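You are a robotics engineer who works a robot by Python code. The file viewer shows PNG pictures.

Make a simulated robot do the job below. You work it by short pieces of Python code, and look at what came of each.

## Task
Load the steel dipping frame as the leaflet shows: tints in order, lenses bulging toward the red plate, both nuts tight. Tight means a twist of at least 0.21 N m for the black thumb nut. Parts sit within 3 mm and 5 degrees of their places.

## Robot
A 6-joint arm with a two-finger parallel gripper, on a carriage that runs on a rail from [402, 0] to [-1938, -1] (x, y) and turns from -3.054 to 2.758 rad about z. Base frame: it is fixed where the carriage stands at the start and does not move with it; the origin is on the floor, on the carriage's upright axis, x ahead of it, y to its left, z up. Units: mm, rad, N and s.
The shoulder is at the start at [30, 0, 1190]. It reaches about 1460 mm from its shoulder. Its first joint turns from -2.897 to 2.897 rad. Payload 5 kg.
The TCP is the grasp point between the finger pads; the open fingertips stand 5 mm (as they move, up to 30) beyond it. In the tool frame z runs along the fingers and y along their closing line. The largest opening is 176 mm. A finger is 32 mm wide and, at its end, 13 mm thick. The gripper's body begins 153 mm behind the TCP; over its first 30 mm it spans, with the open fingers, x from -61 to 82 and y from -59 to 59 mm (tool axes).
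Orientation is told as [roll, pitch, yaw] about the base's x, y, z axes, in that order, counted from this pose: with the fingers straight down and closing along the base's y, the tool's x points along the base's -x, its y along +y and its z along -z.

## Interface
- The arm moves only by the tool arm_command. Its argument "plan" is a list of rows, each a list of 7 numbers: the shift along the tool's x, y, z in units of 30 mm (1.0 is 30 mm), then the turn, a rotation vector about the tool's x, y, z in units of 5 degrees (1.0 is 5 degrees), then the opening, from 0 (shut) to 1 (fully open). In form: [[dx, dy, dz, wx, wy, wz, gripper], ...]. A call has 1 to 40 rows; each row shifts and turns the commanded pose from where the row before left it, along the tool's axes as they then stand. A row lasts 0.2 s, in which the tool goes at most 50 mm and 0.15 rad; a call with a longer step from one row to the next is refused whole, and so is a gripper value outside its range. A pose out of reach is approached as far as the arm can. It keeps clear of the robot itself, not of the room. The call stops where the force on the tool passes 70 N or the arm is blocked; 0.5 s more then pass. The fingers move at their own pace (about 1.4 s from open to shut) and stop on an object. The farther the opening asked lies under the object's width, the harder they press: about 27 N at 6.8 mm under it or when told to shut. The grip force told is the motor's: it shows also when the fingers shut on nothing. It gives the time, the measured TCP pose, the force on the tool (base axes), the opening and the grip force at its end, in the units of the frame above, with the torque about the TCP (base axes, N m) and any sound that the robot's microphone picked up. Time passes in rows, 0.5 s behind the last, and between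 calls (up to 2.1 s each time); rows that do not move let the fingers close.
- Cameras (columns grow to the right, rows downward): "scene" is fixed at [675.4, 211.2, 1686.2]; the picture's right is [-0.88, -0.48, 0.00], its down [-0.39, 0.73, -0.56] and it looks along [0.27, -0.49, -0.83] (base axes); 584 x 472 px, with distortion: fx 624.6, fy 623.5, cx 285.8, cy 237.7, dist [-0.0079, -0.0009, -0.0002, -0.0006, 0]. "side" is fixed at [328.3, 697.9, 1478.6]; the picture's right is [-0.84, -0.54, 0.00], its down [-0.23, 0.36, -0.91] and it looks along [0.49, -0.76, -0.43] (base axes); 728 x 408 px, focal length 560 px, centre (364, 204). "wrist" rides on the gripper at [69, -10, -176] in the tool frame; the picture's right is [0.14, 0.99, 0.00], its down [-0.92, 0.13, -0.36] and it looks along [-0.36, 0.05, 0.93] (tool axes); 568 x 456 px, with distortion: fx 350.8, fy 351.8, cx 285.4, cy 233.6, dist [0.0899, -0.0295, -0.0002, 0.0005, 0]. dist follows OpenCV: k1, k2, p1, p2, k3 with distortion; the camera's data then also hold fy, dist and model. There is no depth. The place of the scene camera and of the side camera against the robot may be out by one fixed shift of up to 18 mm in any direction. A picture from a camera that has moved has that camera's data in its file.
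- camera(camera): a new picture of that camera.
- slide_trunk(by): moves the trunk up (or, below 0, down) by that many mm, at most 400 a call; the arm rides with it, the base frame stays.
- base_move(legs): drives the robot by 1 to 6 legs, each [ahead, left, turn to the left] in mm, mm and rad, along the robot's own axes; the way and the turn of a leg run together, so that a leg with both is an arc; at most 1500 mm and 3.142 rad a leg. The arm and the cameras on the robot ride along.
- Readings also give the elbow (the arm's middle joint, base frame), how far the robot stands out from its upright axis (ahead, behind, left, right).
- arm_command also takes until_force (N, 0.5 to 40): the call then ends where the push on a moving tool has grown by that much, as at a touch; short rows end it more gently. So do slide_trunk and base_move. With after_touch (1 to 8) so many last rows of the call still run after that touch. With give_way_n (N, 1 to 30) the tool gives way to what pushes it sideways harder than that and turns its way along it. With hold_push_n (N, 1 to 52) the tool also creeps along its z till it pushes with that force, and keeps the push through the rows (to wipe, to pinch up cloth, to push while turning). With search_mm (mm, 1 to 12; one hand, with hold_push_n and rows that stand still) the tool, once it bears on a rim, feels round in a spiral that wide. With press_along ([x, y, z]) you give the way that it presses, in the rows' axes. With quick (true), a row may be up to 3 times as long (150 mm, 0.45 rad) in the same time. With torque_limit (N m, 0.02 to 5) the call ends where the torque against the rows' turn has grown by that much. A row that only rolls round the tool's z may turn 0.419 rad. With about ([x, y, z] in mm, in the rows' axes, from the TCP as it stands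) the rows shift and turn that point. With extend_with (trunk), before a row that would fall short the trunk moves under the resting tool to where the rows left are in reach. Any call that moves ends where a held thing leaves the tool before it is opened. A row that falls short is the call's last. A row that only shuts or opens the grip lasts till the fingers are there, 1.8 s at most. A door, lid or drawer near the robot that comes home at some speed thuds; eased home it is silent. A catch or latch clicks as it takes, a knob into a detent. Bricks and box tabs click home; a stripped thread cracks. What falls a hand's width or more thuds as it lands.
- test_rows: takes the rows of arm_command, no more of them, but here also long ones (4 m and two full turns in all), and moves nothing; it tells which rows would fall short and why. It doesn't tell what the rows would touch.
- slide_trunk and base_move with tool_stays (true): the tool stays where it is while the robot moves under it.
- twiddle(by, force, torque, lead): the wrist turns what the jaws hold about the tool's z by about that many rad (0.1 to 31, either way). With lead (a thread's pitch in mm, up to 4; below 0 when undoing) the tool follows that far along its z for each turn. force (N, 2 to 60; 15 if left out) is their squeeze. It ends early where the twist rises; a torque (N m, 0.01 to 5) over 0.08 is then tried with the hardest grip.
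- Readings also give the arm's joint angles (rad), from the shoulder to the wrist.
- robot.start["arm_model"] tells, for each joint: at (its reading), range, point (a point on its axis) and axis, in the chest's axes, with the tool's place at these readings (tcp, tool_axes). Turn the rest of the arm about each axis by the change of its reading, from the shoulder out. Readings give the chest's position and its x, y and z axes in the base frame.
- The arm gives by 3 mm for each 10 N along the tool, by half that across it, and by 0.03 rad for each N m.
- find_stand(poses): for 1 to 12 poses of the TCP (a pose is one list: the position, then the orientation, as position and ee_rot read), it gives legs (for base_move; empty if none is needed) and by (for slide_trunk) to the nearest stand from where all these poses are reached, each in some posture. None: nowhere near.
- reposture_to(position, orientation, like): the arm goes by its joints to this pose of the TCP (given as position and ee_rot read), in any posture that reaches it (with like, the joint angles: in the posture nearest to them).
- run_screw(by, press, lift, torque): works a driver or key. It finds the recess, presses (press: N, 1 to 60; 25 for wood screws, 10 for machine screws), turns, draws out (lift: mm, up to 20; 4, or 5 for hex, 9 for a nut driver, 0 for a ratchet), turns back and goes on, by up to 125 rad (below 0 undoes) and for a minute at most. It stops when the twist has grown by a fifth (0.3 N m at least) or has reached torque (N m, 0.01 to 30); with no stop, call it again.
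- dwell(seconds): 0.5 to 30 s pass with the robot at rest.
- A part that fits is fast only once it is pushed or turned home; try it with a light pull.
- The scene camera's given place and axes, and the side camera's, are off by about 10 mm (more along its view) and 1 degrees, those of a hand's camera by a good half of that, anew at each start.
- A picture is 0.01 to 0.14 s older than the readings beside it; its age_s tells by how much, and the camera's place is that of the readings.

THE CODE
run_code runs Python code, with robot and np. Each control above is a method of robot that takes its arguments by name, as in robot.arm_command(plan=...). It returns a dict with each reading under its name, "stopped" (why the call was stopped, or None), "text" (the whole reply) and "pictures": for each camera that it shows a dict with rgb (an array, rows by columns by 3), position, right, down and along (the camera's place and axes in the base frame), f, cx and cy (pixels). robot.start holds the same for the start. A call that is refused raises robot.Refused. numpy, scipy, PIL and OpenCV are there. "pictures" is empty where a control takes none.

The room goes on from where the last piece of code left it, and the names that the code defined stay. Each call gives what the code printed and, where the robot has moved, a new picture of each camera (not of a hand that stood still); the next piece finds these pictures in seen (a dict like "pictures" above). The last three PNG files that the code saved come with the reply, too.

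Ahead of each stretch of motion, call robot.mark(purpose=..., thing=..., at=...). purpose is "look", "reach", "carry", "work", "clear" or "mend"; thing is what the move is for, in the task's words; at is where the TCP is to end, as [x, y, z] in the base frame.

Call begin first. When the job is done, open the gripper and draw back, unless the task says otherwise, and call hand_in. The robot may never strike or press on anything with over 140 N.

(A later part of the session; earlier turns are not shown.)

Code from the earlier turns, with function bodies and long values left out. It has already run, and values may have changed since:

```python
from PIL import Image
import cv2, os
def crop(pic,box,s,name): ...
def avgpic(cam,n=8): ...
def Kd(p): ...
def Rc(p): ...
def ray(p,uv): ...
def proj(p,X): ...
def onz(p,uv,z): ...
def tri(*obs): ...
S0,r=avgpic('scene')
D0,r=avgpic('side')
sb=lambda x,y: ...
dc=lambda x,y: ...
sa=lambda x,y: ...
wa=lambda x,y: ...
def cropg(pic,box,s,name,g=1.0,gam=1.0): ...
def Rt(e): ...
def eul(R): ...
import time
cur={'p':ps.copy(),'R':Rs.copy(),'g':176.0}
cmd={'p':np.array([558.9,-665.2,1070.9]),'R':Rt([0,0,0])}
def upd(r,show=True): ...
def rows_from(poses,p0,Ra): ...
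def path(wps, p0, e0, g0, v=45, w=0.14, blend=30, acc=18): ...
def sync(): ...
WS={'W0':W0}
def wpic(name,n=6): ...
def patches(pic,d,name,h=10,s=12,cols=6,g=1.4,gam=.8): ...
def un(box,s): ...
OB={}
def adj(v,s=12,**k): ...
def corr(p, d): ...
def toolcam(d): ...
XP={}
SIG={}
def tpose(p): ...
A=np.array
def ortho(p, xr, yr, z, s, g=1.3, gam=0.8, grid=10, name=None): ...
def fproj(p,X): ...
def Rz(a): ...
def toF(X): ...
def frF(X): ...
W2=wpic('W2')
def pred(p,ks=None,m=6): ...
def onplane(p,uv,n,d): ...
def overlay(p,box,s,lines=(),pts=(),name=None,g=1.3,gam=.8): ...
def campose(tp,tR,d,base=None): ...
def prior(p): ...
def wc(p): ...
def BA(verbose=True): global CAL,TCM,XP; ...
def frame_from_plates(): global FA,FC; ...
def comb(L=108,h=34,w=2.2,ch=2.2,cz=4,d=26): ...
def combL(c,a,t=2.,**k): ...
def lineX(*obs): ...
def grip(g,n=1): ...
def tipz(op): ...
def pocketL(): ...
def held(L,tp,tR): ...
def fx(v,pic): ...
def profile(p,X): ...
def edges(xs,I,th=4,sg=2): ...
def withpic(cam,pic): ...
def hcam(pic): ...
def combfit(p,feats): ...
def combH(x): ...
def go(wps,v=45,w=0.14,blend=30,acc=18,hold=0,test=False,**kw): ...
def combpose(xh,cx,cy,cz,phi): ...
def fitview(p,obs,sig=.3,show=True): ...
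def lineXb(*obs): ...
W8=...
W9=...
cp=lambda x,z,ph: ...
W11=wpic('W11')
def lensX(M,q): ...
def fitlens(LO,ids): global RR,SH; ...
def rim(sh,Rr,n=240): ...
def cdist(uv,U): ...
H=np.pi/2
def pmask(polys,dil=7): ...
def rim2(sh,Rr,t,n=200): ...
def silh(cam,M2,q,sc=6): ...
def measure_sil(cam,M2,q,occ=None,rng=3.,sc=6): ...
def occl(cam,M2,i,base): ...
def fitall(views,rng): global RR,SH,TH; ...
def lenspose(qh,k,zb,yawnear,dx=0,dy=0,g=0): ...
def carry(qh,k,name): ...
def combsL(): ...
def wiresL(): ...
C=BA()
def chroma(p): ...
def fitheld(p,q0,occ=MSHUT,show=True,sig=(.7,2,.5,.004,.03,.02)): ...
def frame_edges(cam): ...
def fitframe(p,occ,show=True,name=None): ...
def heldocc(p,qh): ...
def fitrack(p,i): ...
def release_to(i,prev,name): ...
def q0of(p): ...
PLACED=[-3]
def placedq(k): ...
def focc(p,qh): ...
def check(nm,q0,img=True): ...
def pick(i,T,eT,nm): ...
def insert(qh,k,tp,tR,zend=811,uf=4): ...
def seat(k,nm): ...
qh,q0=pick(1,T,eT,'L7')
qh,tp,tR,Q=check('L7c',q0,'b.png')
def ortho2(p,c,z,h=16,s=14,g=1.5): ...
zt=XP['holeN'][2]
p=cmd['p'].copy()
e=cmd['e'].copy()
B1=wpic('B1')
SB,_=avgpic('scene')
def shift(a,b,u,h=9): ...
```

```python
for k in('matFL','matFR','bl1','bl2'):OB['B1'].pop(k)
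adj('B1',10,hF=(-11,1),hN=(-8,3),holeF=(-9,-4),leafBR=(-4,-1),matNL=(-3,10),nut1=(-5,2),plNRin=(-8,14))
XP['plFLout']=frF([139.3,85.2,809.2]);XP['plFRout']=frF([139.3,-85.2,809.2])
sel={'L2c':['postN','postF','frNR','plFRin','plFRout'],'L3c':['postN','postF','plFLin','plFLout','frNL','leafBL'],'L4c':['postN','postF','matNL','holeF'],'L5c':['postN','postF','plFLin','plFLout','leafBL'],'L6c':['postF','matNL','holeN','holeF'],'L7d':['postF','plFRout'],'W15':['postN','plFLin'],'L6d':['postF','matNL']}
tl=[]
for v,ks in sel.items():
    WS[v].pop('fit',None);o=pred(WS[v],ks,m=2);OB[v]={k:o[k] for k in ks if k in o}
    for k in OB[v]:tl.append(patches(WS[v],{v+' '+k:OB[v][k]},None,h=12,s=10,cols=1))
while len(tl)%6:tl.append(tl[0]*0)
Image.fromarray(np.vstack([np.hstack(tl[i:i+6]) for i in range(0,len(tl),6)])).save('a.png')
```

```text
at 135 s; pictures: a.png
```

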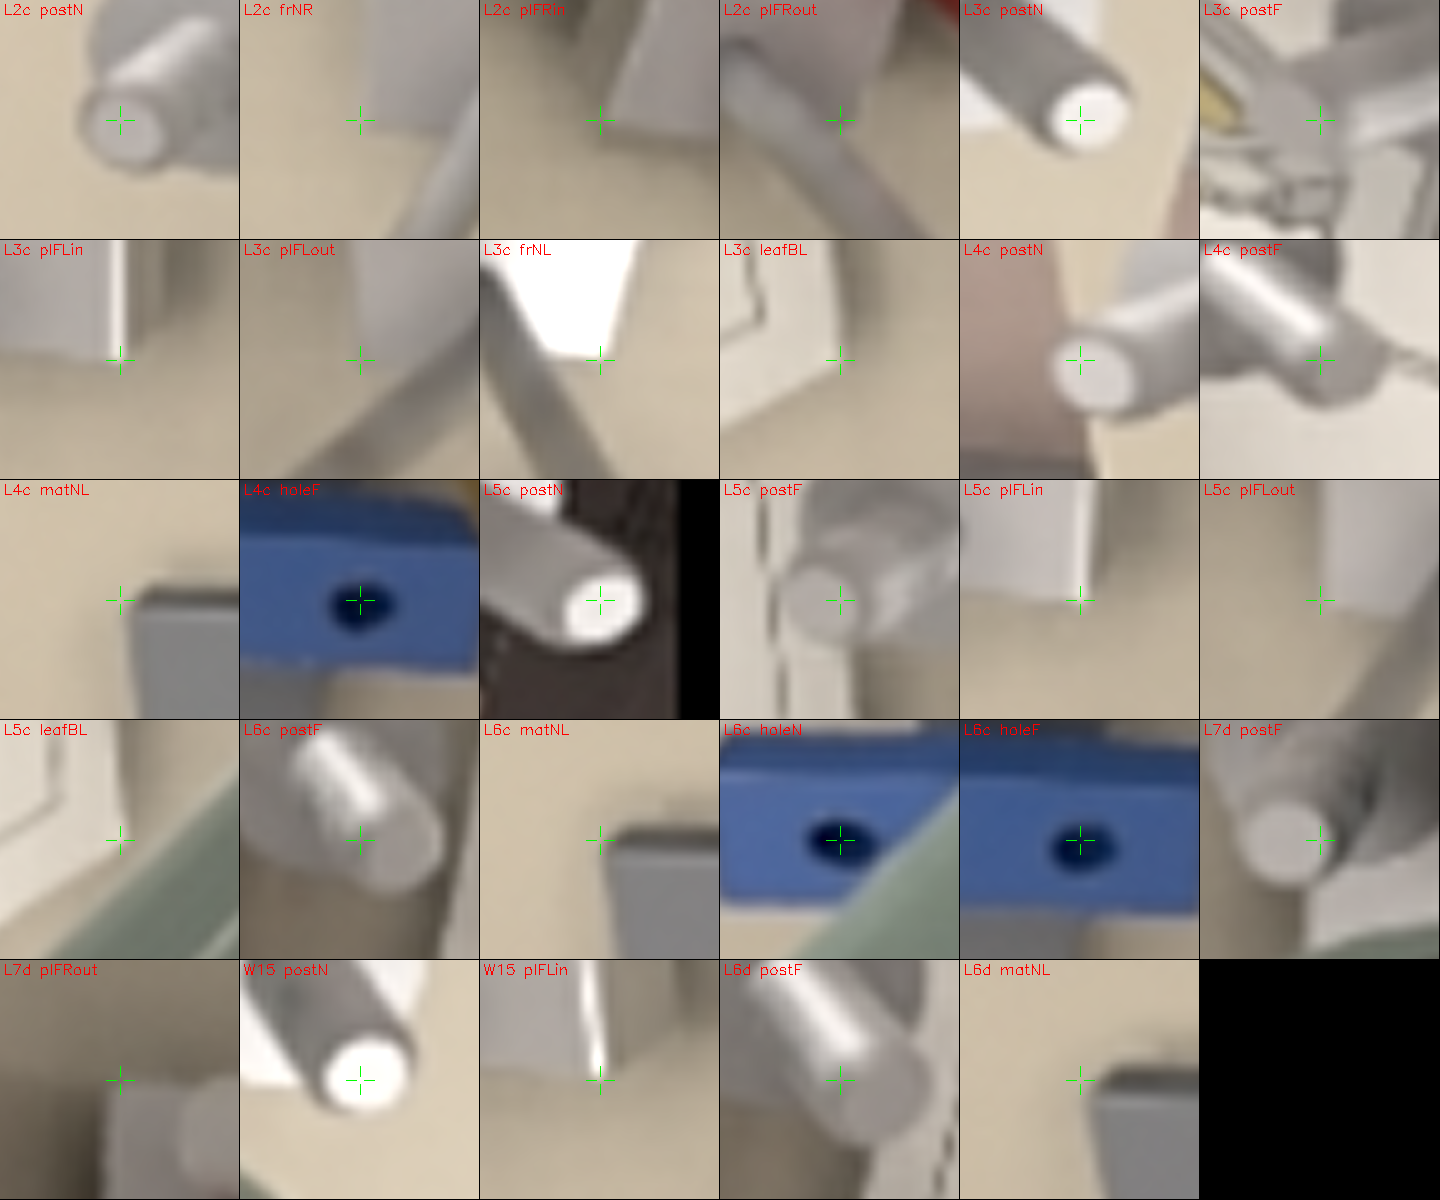

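```python
OB['L2c'].pop('plFRout');OB['L3c'].pop('plFLout');OB['L3c'].pop('postF')
adj('L2c',10,postN=(6,10),frNR=(3,3),plFRin=(2,10))
adj('L3c',10,postN=(9,-4),plFLin=(2,4),frNL=(2,-2),leafBL=(5,5))
adj('L4c',10,postN=(15,14),postF=(18,13),matNL=(9,8),holeF=(1,6))
adj('L5c',10,postN=(2,8),postF=(-16,5),plFLin=(5,7),plFLout=(2,8),leafBL=(11,7))
adj('L6c',10,postF=(36,12),matNL=(1,9),holeN=(0,3),holeF=(3,8))
adj('L7d',10,postF=(-32,2),plFRout=(-12,0))
adj('W15',10,postN=(6,-5),plFLin=(4,-2))
adj('L6d',10,postF=(36,22),matNL=(8,12))
SIG.pop('postF');SIG[('W1','postF')]=SIG[('S','postF')]=SIG[('D','postF')]=1.5
for v in('L4c','L6c','L6d'):SIG[(v,'postF')]=.5
t0=time.time();C=BA();frame_from_plates();print(time.time()-t0)
for k in('postN','postF','shN','holeN','holeF','hN','hF','nut1','tab','matNL'):print(k,XP[k],toF(XP[k]))
print(np.linalg.norm(XP['postF']-XP['postN']),np.linalg.norm(XP['holeF']-XP['holeN']))
```

```text
W1 rms 0.38 {'postF': [-0.3, 2.1], 'pNRbr': [-0.7, 1.2], 'pNRfl': [0.6, 0.1], 'pFLbr': [-0.8, 0.2]}
W0 rms 0.18 {}
S rms 0.29 {'frNR': [0.7, -0.3], 'plFLin': [0.1, 0.6], 'shN': [0.2, -0.7]}
D rms 0.32 {'holeF': [1.1, -0.1]}
W2 rms 0.14 {}
W3 rms 0.19 {}
W4 rms 0.18 {}
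W5 rms 0.08 {}
W6 rms 0.14 {}
W8 rms 0.13 {}
W10 rms 0.05 {}
W12 rms 0.30 {'frNR': [0.3, -0.6]}
W14 rms 0.29 {'pNRbr': [-0.4, 0.8]}
B1 rms 0.14 {}
L2c rms 0.11 {}
L3c rms 0.11 {}
L4c rms 0.17 {}
L5c rms 0.13 {}
L6c rms 0.20 {}
L7d rms 0.07 {}
W15 rms 0.03 {}
L6d rms 0.14 {}
fing [ 0.28   0.105  0.195  0.14   0.097 -0.004  0.135  0.207  0.352  0.242 -0.147 -0.308]
W [-1.389  1.226  1.037] [-1.673 -3.041 -1.019] +- [0.175 0.267 0.492] [0.868 0.649 0.682] [15.779  5.068 28.03 ]
W1 [ 0.05  -0.406 -0.053] [ 0.201 -0.051 -1.18 ] tcp [ 900.481 -400.369 1010.916] [-0.002  0.004 -0.   ]
W0 [-0.019 -0.07  -0.146] [-0.864  0.535 -0.515] tcp [ 559.476 -664.876 1071.027] [-0. -0.  0.]
W2 [ 0.193 -0.484 -0.388] [ 0.338 -0.333  0.95 ] tcp [ 965.884 -398.522  899.71 ] [ 0.003 -0.    -0.   ]
W3 [ 0.156 -0.257  0.264] [-1.065 -0.475  0.183] tcp [ 966.04  -399.05   843.815] [ 0.002 -0.001  0.   ]
W4 [-0.454  0.127 -0.055] [-0.321 -0.331  0.106] tcp [ 997.161 -178.025  875.42 ] [ 0.004  0.003 -0.062]
W5 [-0.085  0.112  0.49 ] [-0.319 -0.179 -0.56 ] tcp [ 997.974 -178.702  858.845] [-0.004 -0.011 -0.062]
W6 [ 0.327  0.492 -0.291] [ 0.589  0.296 -0.094] tcp [ 996.61  -178.221  865.091] [ 0.001  0.033 -0.062]
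W8 [-0.118  0.046  0.37 ] [ 0.346 -0.007  0.174] tcp [ 969.378 -456.667  868.168] [-0.001  0.002  0.011]
W10 [ 0.104 -0.148  0.191] [-0.016 -0.323  0.684] tcp [ 990.476 -268.606  877.654] [ 0.    -0.013 -0.06 ]
W12 [ 0.262 -0.67   0.169] [-0.312 -0.81  -0.292] tcp [886.24  -30.067 931.966] [ 0.001 -0.001 -1.572]
W14 [ 0.247  0.38  -0.322] [ 0.174  0.416 -0.187] tcp [ 921.284 -219.902  925.719] [0.005 0.005 1.502]
B1 [-0.166  0.165  0.259] [ 0.091 -0.193  1.978] tcp [ 967.096 -493.833  925.415] [-0.    -0.003  0.002]
L2c [-0.16   0.248 -0.09 ] [0.32  0.351 0.478] tcp [ 948.638 -219.968  924.321] [-0.001 -0.003 -1.628]
L3c [ 0.227  0.093 -0.201] [-0.351  0.358 -0.798] tcp [ 974.939 -223.404  924.389] [-0.01   0.004  1.509]
L4c [-0.169  0.483  0.391] [ 0.464  0.479 -0.477] tcp [1002.724 -221.8    924.214] [ 0.005 -0.001 -1.626]
L5c [ 0.306 -0.592  0.125] [-0.293 -0.204 -0.045] tcp [1029.619 -226.788  924.382] [-0.002  0.001  1.506]
L6c [-0.343  0.01  -0.371] [ 0.235 -0.176  0.174] tcp [1056.752 -225.904  926.344] [ 0.005 -0.003 -1.629]
L7d [-0.192 -0.297 -0.15 ] [ 0.036  0.029 -0.1  ] tcp [1082.396 -228.985  893.029] [0.002 0.    1.514]
W15 [0.18  0.147 0.032] [ 0.043 -0.078 -0.014] tcp [ 921.645 -219.742  894.806] [0.005 0.006 1.512]
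L6d [-0.375  0.463 -0.163] [ 0.109  0.256 -0.456] tcp [1057.109 -227.292  895.236] [-0.008 -0.002 -1.629]
frame [ 994.946 -223.474  809.244] -0.061448721740259414
5.904055833816528
postN [ 869.516 -215.923  906.059] [-125.657   -0.166  906.059]
postF [1120.559 -231.244  906.063] [125.853  -0.042 906.063]
shN [ 869.432 -215.762  891.931] [-125.751   -0.01   891.931]
holeN [ 841.425 -494.159  820.786] [-136.609 -279.602  820.786]
holeF [1093.131 -494.01   820.69 ] [ 114.613 -263.996  820.69 ]
hN [ 927.327 -494.515  825.182] [ -50.847 -274.682  825.182]
hF [1007.463 -494.445  825.146] [  29.133 -269.691  825.146]
nut1 [ 998.239 -363.7    813.503] [  11.898 -139.759  813.503]
tab [ 797.868 -598.616  796.574] [-173.669 -386.537  796.574]
matNL [ 837.697 -379.947  801.648] [-147.344 -165.835  801.648]
251.5097925832936 251.70606259934144
at 135 s; pictures: none, as the robot has not moved
```

```python
go([([967.4,-494.4,873],[0,0,.001],22)],v=18,acc=10);grip(0)
B2=wpic('B2')
def circ(c,r,n=40): t=np.linspace(0,2*np.pi,n);return np.c_[c[0]+r*np.cos(t),c[1]+r*np.sin(t),0*t+c[2]]
BARL=[A([[-139.2,-9,0],[139.2,-9,0],[139.2,9,0],[-139.2,9,0],[-139.2,-9,0]]),circ([125.8,0,0],3.5),circ([-125.8,0,0],3.5),circ([-40,0,4.4],5.3),circ([40,0,4.4],5.3)]
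qb=A([0,0,820.75-873.3,0,0,0])
Image.fromarray(np.hstack([overlay(hcam(B2),(260,0,350,200),7,[lensX(l,qb) for l in BARL],g=1.5),overlay(hcam(B2),(230,190,320,390),7,[lensX(l,qb) for l in BARL],g=1.5)])).save('a.png')
```

```text
t 136.2 p [968.7, -493.8, 872.9] e [-0.001, -0.002, -0.001] F [-1.0, -0.6, -0.9] M [0.01, 0.02, 0.03] op 21.5 gf 0.1 stop None
  | joints allow a turn about the tool's z of: [3.491, -2.443]
  rows 5 cmd [ 967.4 -494.4  873. ] err [ 1.3  0.6 -0.1] [-0.001 -0.002 -0.002] q [0.485, 1.199, 0.0, 0.855, 0.0, 1.087, -0.485]
t 137.0 p [968.7, -493.9, 873.0] e [-0.001, -0.002, -0.001] F [1.1, 0.3, -0.2] M [0.0, 0.0, 0.03] op 5.8 gf 24.2 stop None
  | mean force: [-0.06, 0.0, -0.07]
  | joints allow a turn about the tool's z of: [3.491, -2.443]
at 137 s; pictures: scene, wrist, side, a.png
```

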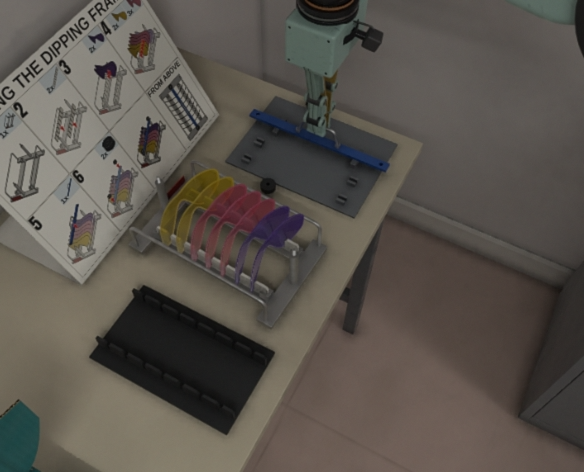

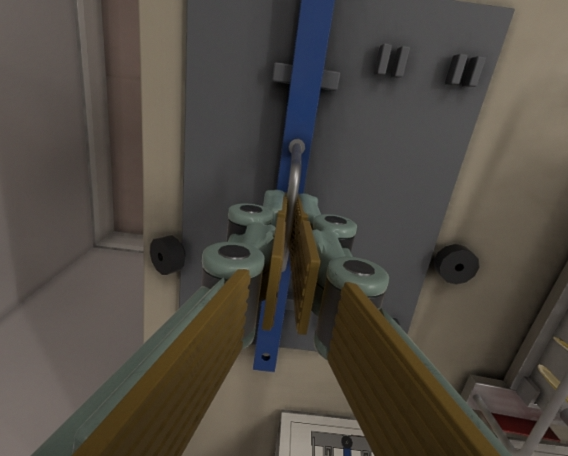

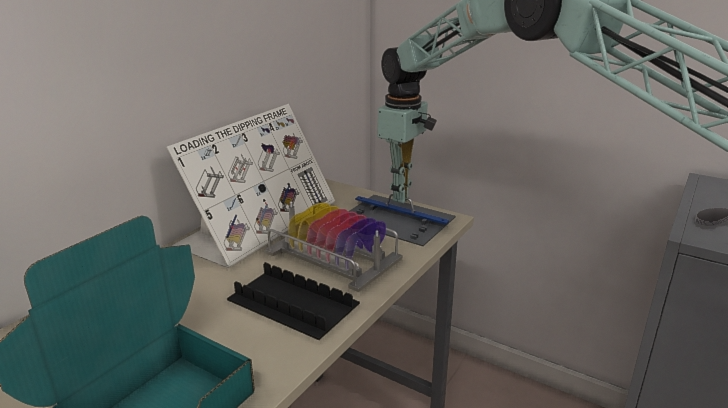

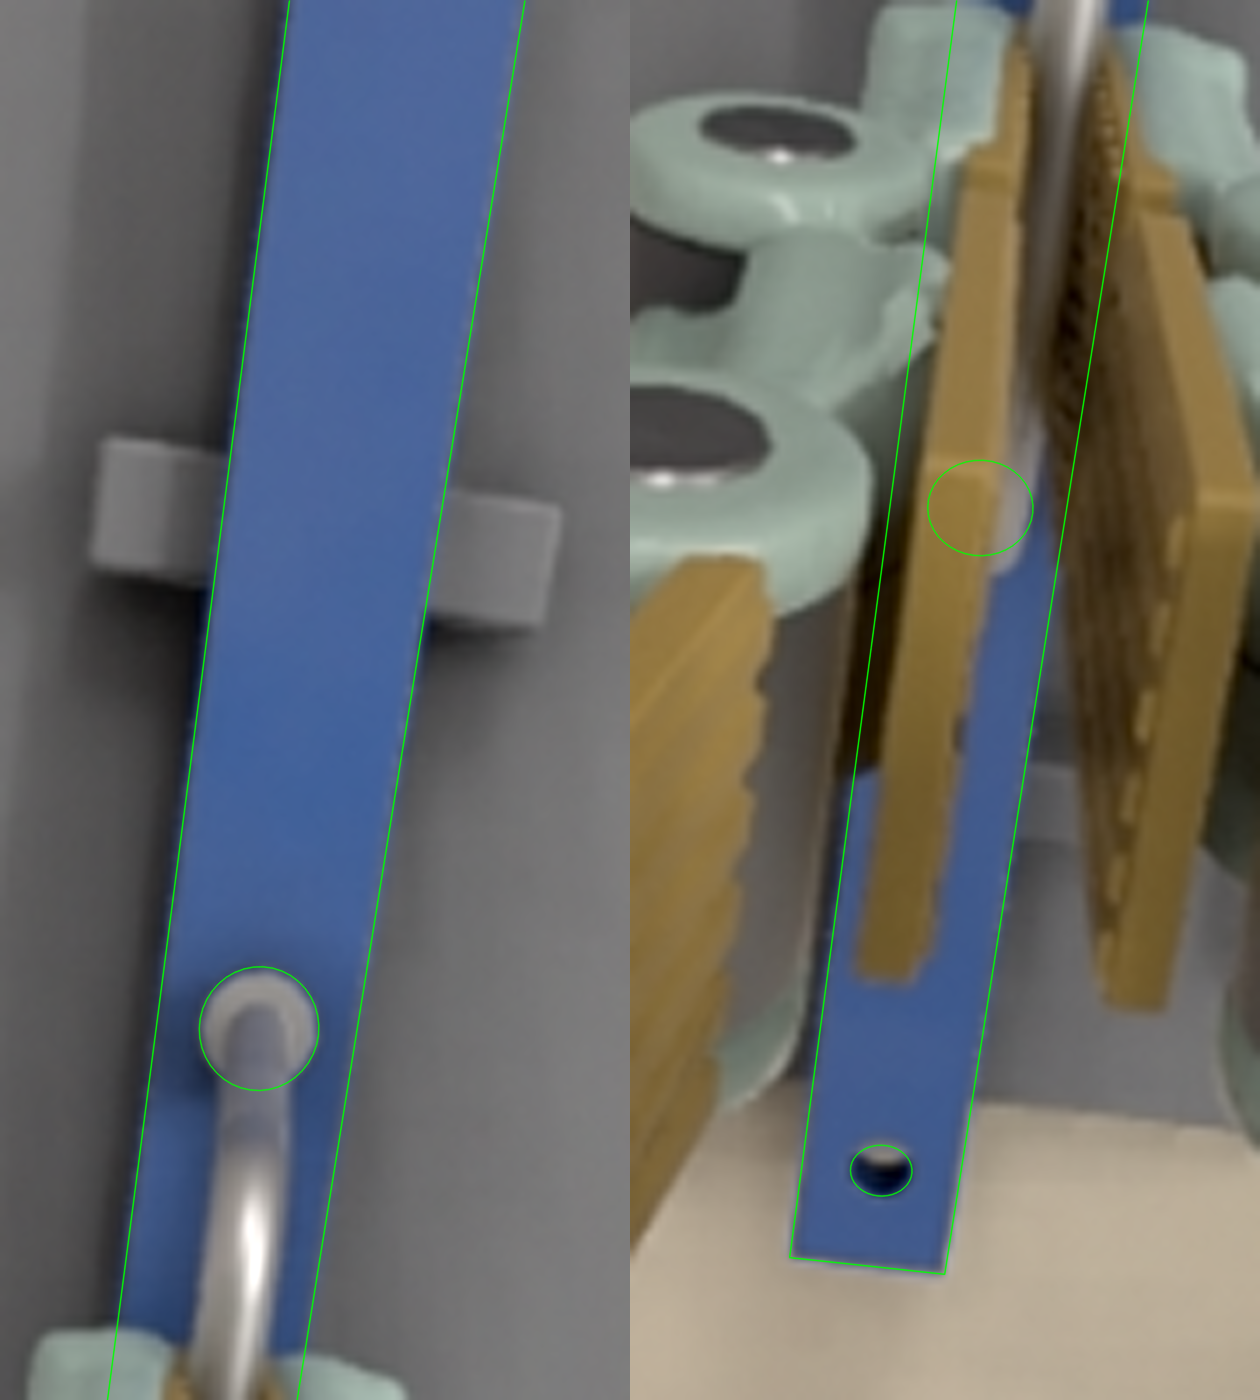

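```python
PC=(XP['postN']+XP['postF'])/2;PA=np.arctan2(*(XP['postF']-XP['postN'])[[1,0]]);print(PC,PA)
robot.mark(purpose='carry',thing='blue bar',at=[float(PC[0]),float(PC[1]),950.])
p=cmd['p'].copy();e=cmd['e'].copy()
go([([p[0],p[1],905],e,0),([p[0],p[1]+8,995],e,0),([PC[0],PC[1],995],[0,0,PA],0),([PC[0],PC[1],969],[0,0,PA],0)],v=30,acc=8,blend=[2,45,14],hold=2)
B3=wpic('B3',8);SB,_=avgpic('scene');DB,_=avgpic('side')
OB['B3']=pred(B3,['nut1','matFL','frNR','frNL','plNRin','plNLin','leafBR','leafBL','matNL','plFLin','plFRin','pNRbr'],m=2);patches(B3,OB['B3'],'a.png',h=12,s=10)
Image.fromarray(np.hstack([overlay(hcam(B3),(260,0,350,200),7,[lensX(l,qb) for l in BARL],g=1.5),overlay(hcam(B3),(230,190,320,390),7,[lensX(l,qb) for l in BARL],g=1.5)])).save('b.png')
cropg(DB,(275,175,400,250),11,'c.png',1.4,.8);
```

```text
[ 995.038 -223.584  906.061] -0.06095567770882677
t 140.9 p [994.9, -224.0, 969.2] e [0.002, 0.002, -0.063] F [0.3, 0.4, -1.8] M [0.0, -0.01, 0.0] op 5.8 gf 24.3 stop None
  | mean force: [-0.3, -0.21, -1.43]
  | joints allow a turn about the tool's z of: [3.142, -2.793]
  rows 19 cmd [ 995.038 -223.584  969.   ] err [-0.138 -0.416  0.2  ] [ 0.002  0.002 -0.002] q [0.229, 0.988, 0.0, 1.133, 0.003, 1.023, -0.168]
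at 141 s; pictures: scene, wrist, side, a.png, b.png, c.png
```

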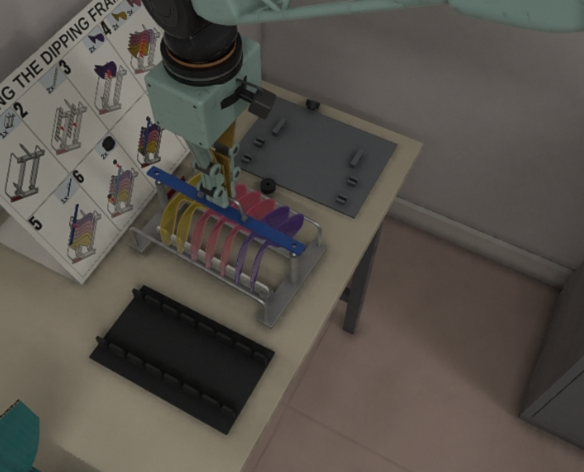

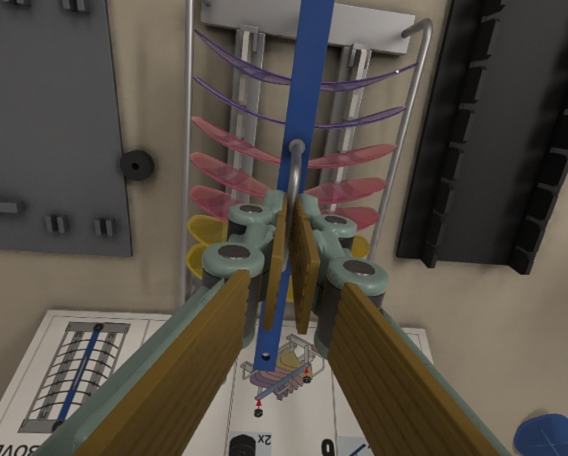

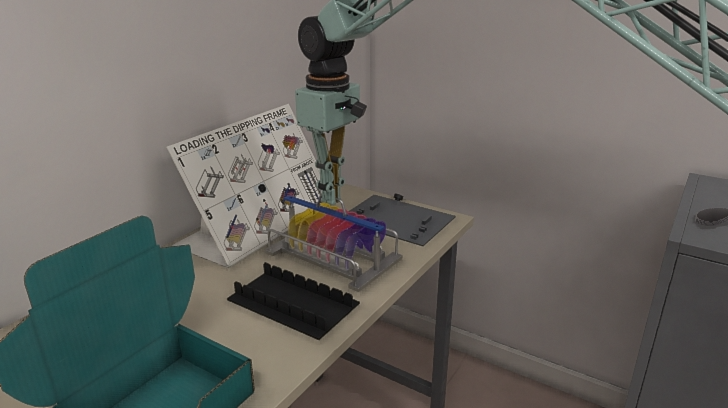

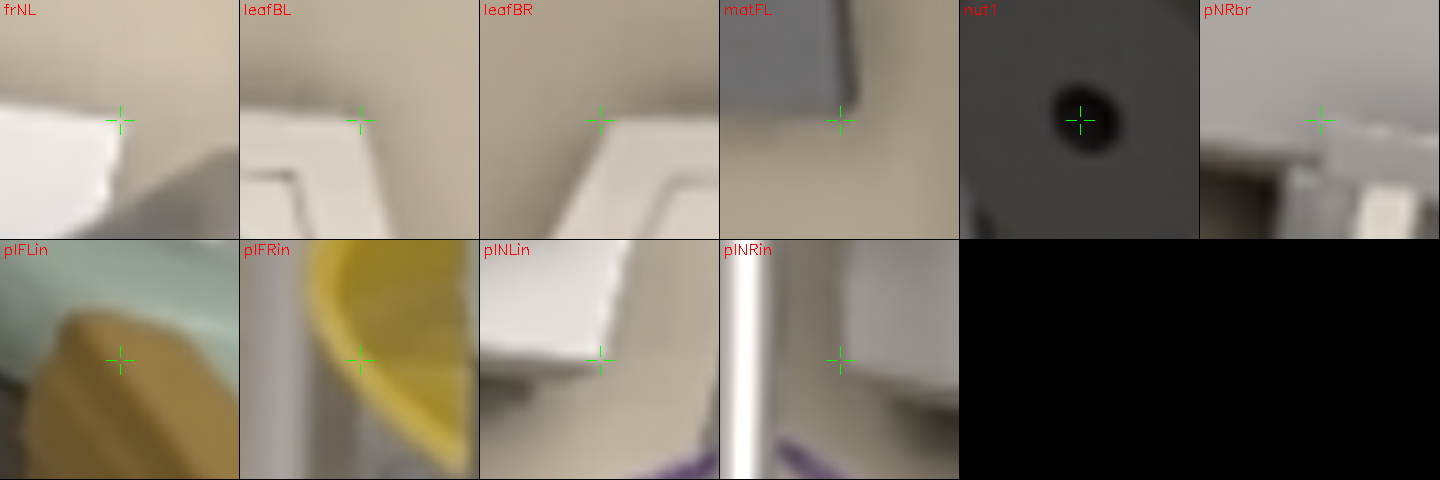

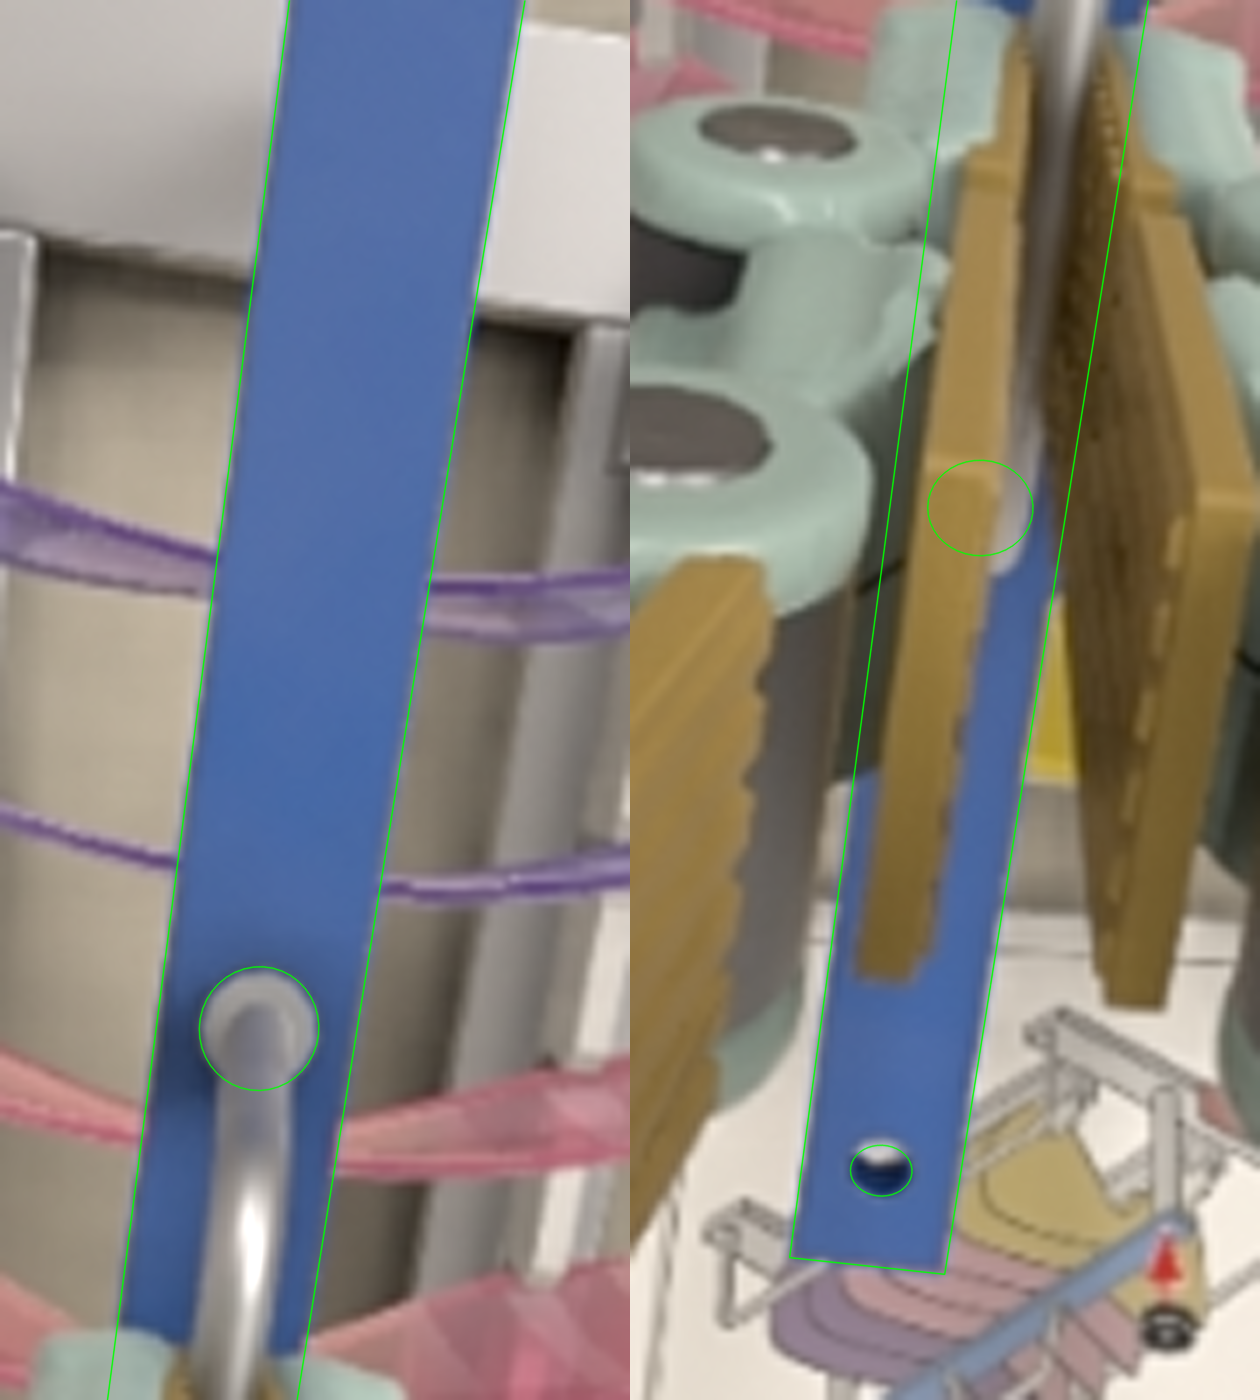

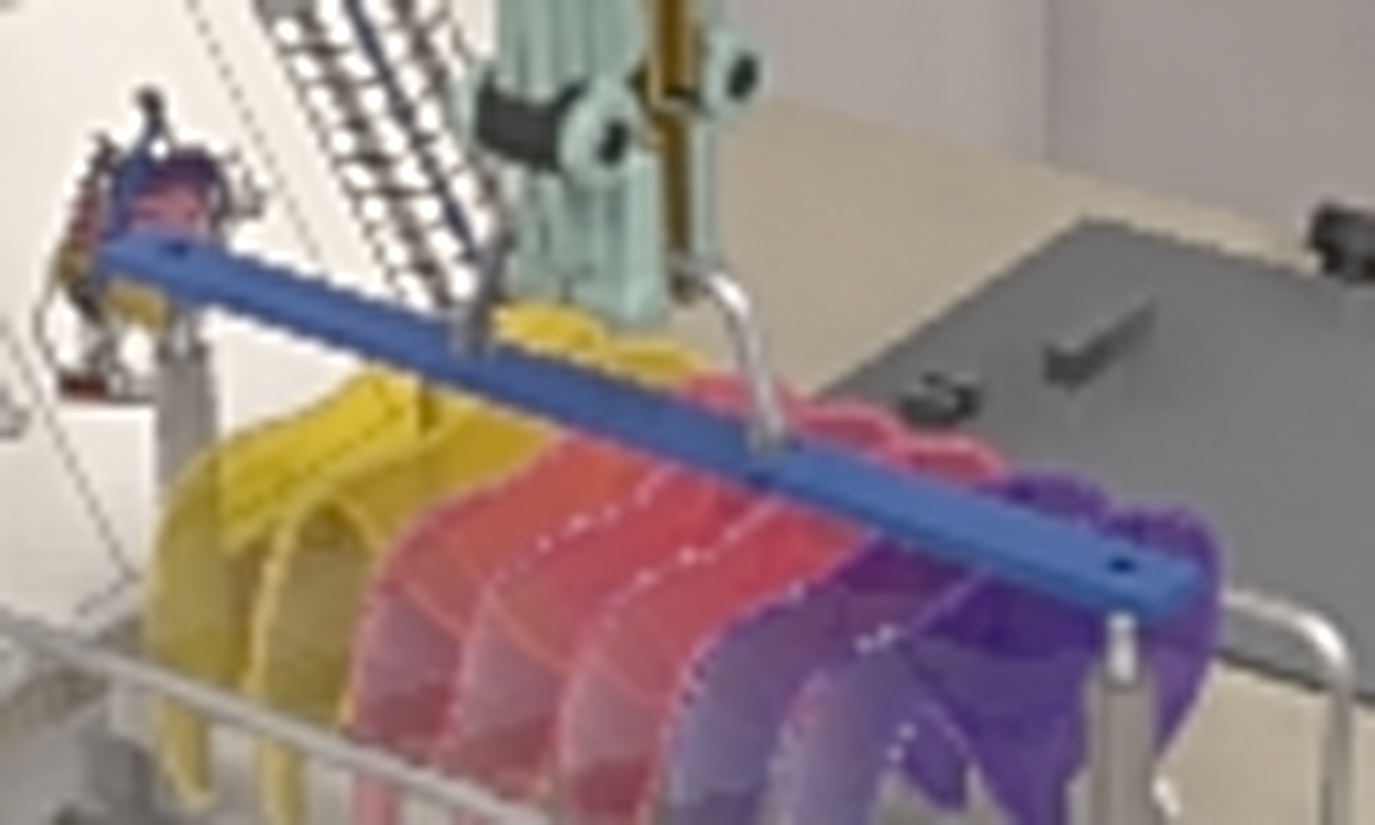

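```python
for k in('plFLin','plFRin','pNRbr'):OB['B3'].pop(k)
adj('B3',10,frNL=(6,-2),leafBL=(2,-4),leafBR=(10,-1),matFL=(4,-5),nut1=(7,-1),plNLin=(0,0),plNRin=(2,2))
tp,tR=fitview(B3,OB['B3'])
def blue(p): q=dict(p);a=p['frgb'];q['frgb']=np.repeat((a[...,2]-a[...,0])[...,None],3,2);return q
ys=np.arange(-13,13,.05)
for x in(-108,-90,-70,-55,118,130):print(x,edges(ys,profile(blue(hcam(B3)),np.c_[0*ys+x,ys,0*ys-52.6]),15,4),edges(ys,profile(hcam(B3),np.c_[0*ys+x,ys,0*ys-52.6]),8,4))
qb=A([0,-.1,-52.7,0,0.001,0]);Hs=held([lensX(A([[-125.8,0,-5.2],[125.8,0,-5.2]]),qb)],tp,tR)[0];print(Hs-[XP['postN'],XP['postF']])
Lw=held([lensX(l,qb) for l in BARL],tp,tR)
Image.fromarray(np.hstack([overlay(fx('S',SB),(138,158,178,198),18,Lw,g=1.7),overlay(fx('S',SB),(274,226,314,266),18,Lw,g=1.7)])).save('a.png')
```

```text
fit [ 995.291 -223.349  969.359] F [  0.336   0.145 969.359] [ 0.003  0.001 -0.063] vs cmd [0.253 0.234 0.359] res [-0.4  0.1  0.   0.1 -0.2 -0.2  0.2  0.3 -0.1  0.   0.2 -0.1  0.2 -0.1]
-108 [(-8.8, 34), (8.9, -35)] [(-9.0, -42), (8.9, 66)]
-90 [(-8.8, 41), (9.0, -37)] [(-9.1, -33), (9.3, -10)]
-70 [(-8.8, 44), (9.0, -39)] [(-9.0, -48), (8.8, 13)]
-55 [(-8.9, 40), (8.9, -37)] [(-9.0, -41), (8.8, 9)]
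118 [(-8.7, 28), (8.8, -28)] [(-8.8, -63), (8.8, 36), (11.4, -26)]
130 [(-8.7, 29), (8.8, -43)] [(-10.2, 9), (-9.0, -85), (8.7, 30), (12.6, -10)]
[[0.178 0.584 5.627]
 [0.232 0.013 5.168]]
at 141 s; pictures: a.png
```

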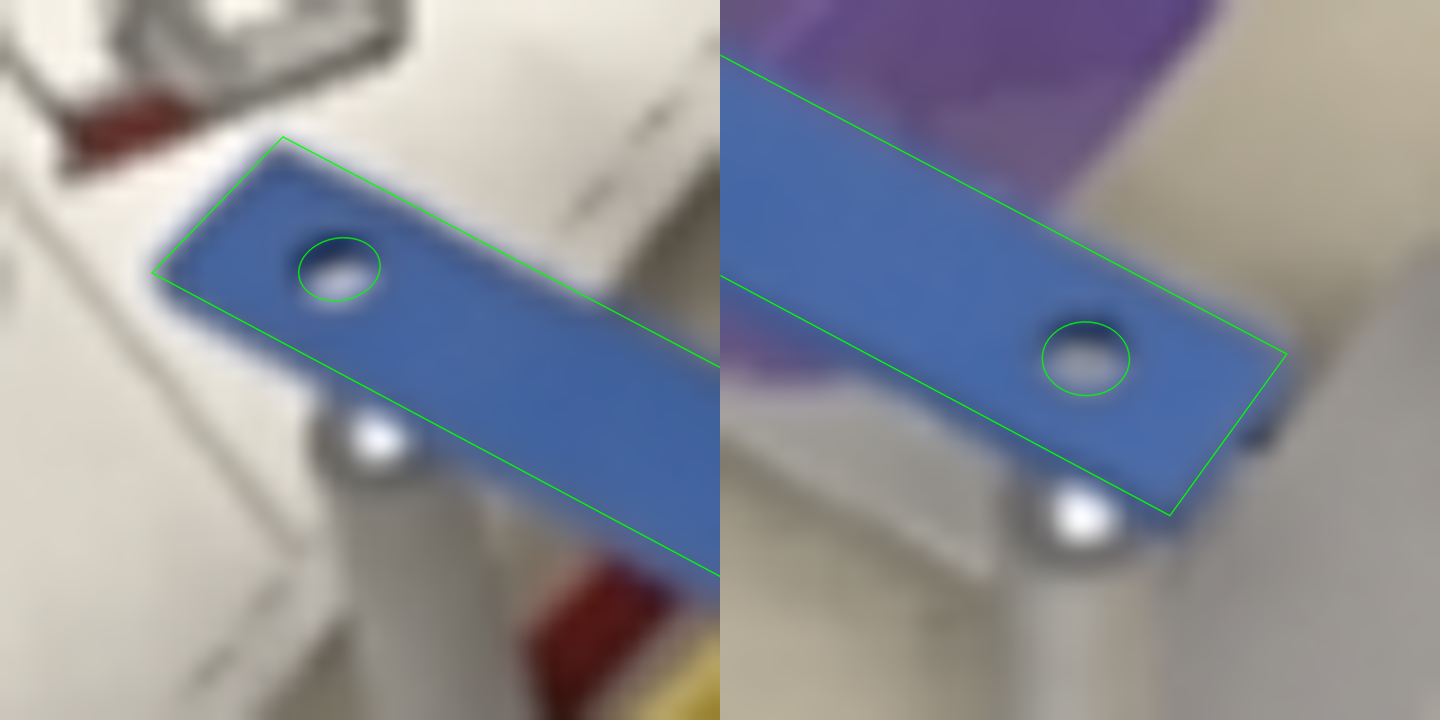

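```python
p=cmd['p']+[-.2,-.25,0];e=cmd['e']+[0,0,.0015]
r=go([([p[0],p[1],959],e,0)],v=2.5,acc=2.5,until_force=3)
B4=wpic('B4',4);s1=shift(blue(B3),blue(B4),(266,362),12);s2=shift(blue(B3),blue(B4),(297,146),12);print(s1,s2)
if r['stopped'] is None and s1 and np.abs(s1[0]).max()<1.0:
    r=go([([p[0],p[1],945],e,0)],v=3,acc=3,until_force=5)
    B5=wpic('B5',4);print(shift(blue(B3),blue(B5),(266,362),12),shift(blue(B3),blue(B5),(297,146),12))
SB,_=avgpic('scene');DB,_=avgpic('side');cropg(DB,(275,175,400,250),11,'c.png',1.4,.8)
Image.fromarray(np.hstack([cropg(SB,(138,162,178,202),18,None,1.7),cropg(SB,(274,232,314,272),18,None,1.7)])).save('a.png')
```

```text
t 142.5 p [994.0, -223.0, 959.9] e [-0.004, -0.001, -0.062] F [0.5, 0.5, -2.0] M [-0.01, 0.01, 0.02] op 5.8 gf 24.7 stop None
  | joints allow a turn about the tool's z of: [3.142, -2.793]
  rows 6 cmd [ 994.838 -223.834  959.   ] err [-0.838  0.834  0.9  ] [-0.004 -0.001 -0.003] q [0.227, 0.993, 0.0, 1.145, -0.003, 1.002, -0.162]
(array([0.07, 0.43], dtype=float32), 0.972) (array([-0.02,  0.01], dtype=float32), 1.0)
t 144.1 p [994.9, -222.8, 950.1] e [-0.004, -0.001, -0.062] F [0.0, -0.2, -0.4] M [0.02, 0.02, 0.01] op 5.8 gf 24.8 stop stopped in row 6: the force on the tool changed by as much as was asked; the commanded pose now lies on the row's line, as far along as the tool got
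  | joints allow a turn about the tool's z of: [3.142, -2.793]
  | stopped in row 6: the force on the tool changed by as much as was asked; the commanded pose now lies on the row's line, as far along as the tool got
  rows 6 cmd [ 994.838 -223.834  950.102] err [ 0.062  1.034 -0.002] [-0.004 -0.001 -0.003] q [0.227, 1.0, 0.0, 1.148, -0.003, 0.991, -0.162]
(array([0.37, 1.67], dtype=float32), 0.812) (array([-0.06,  0.08], dtype=float32), 0.999)
at 144 s; pictures: scene, wrist, side, c.png, a.png
```

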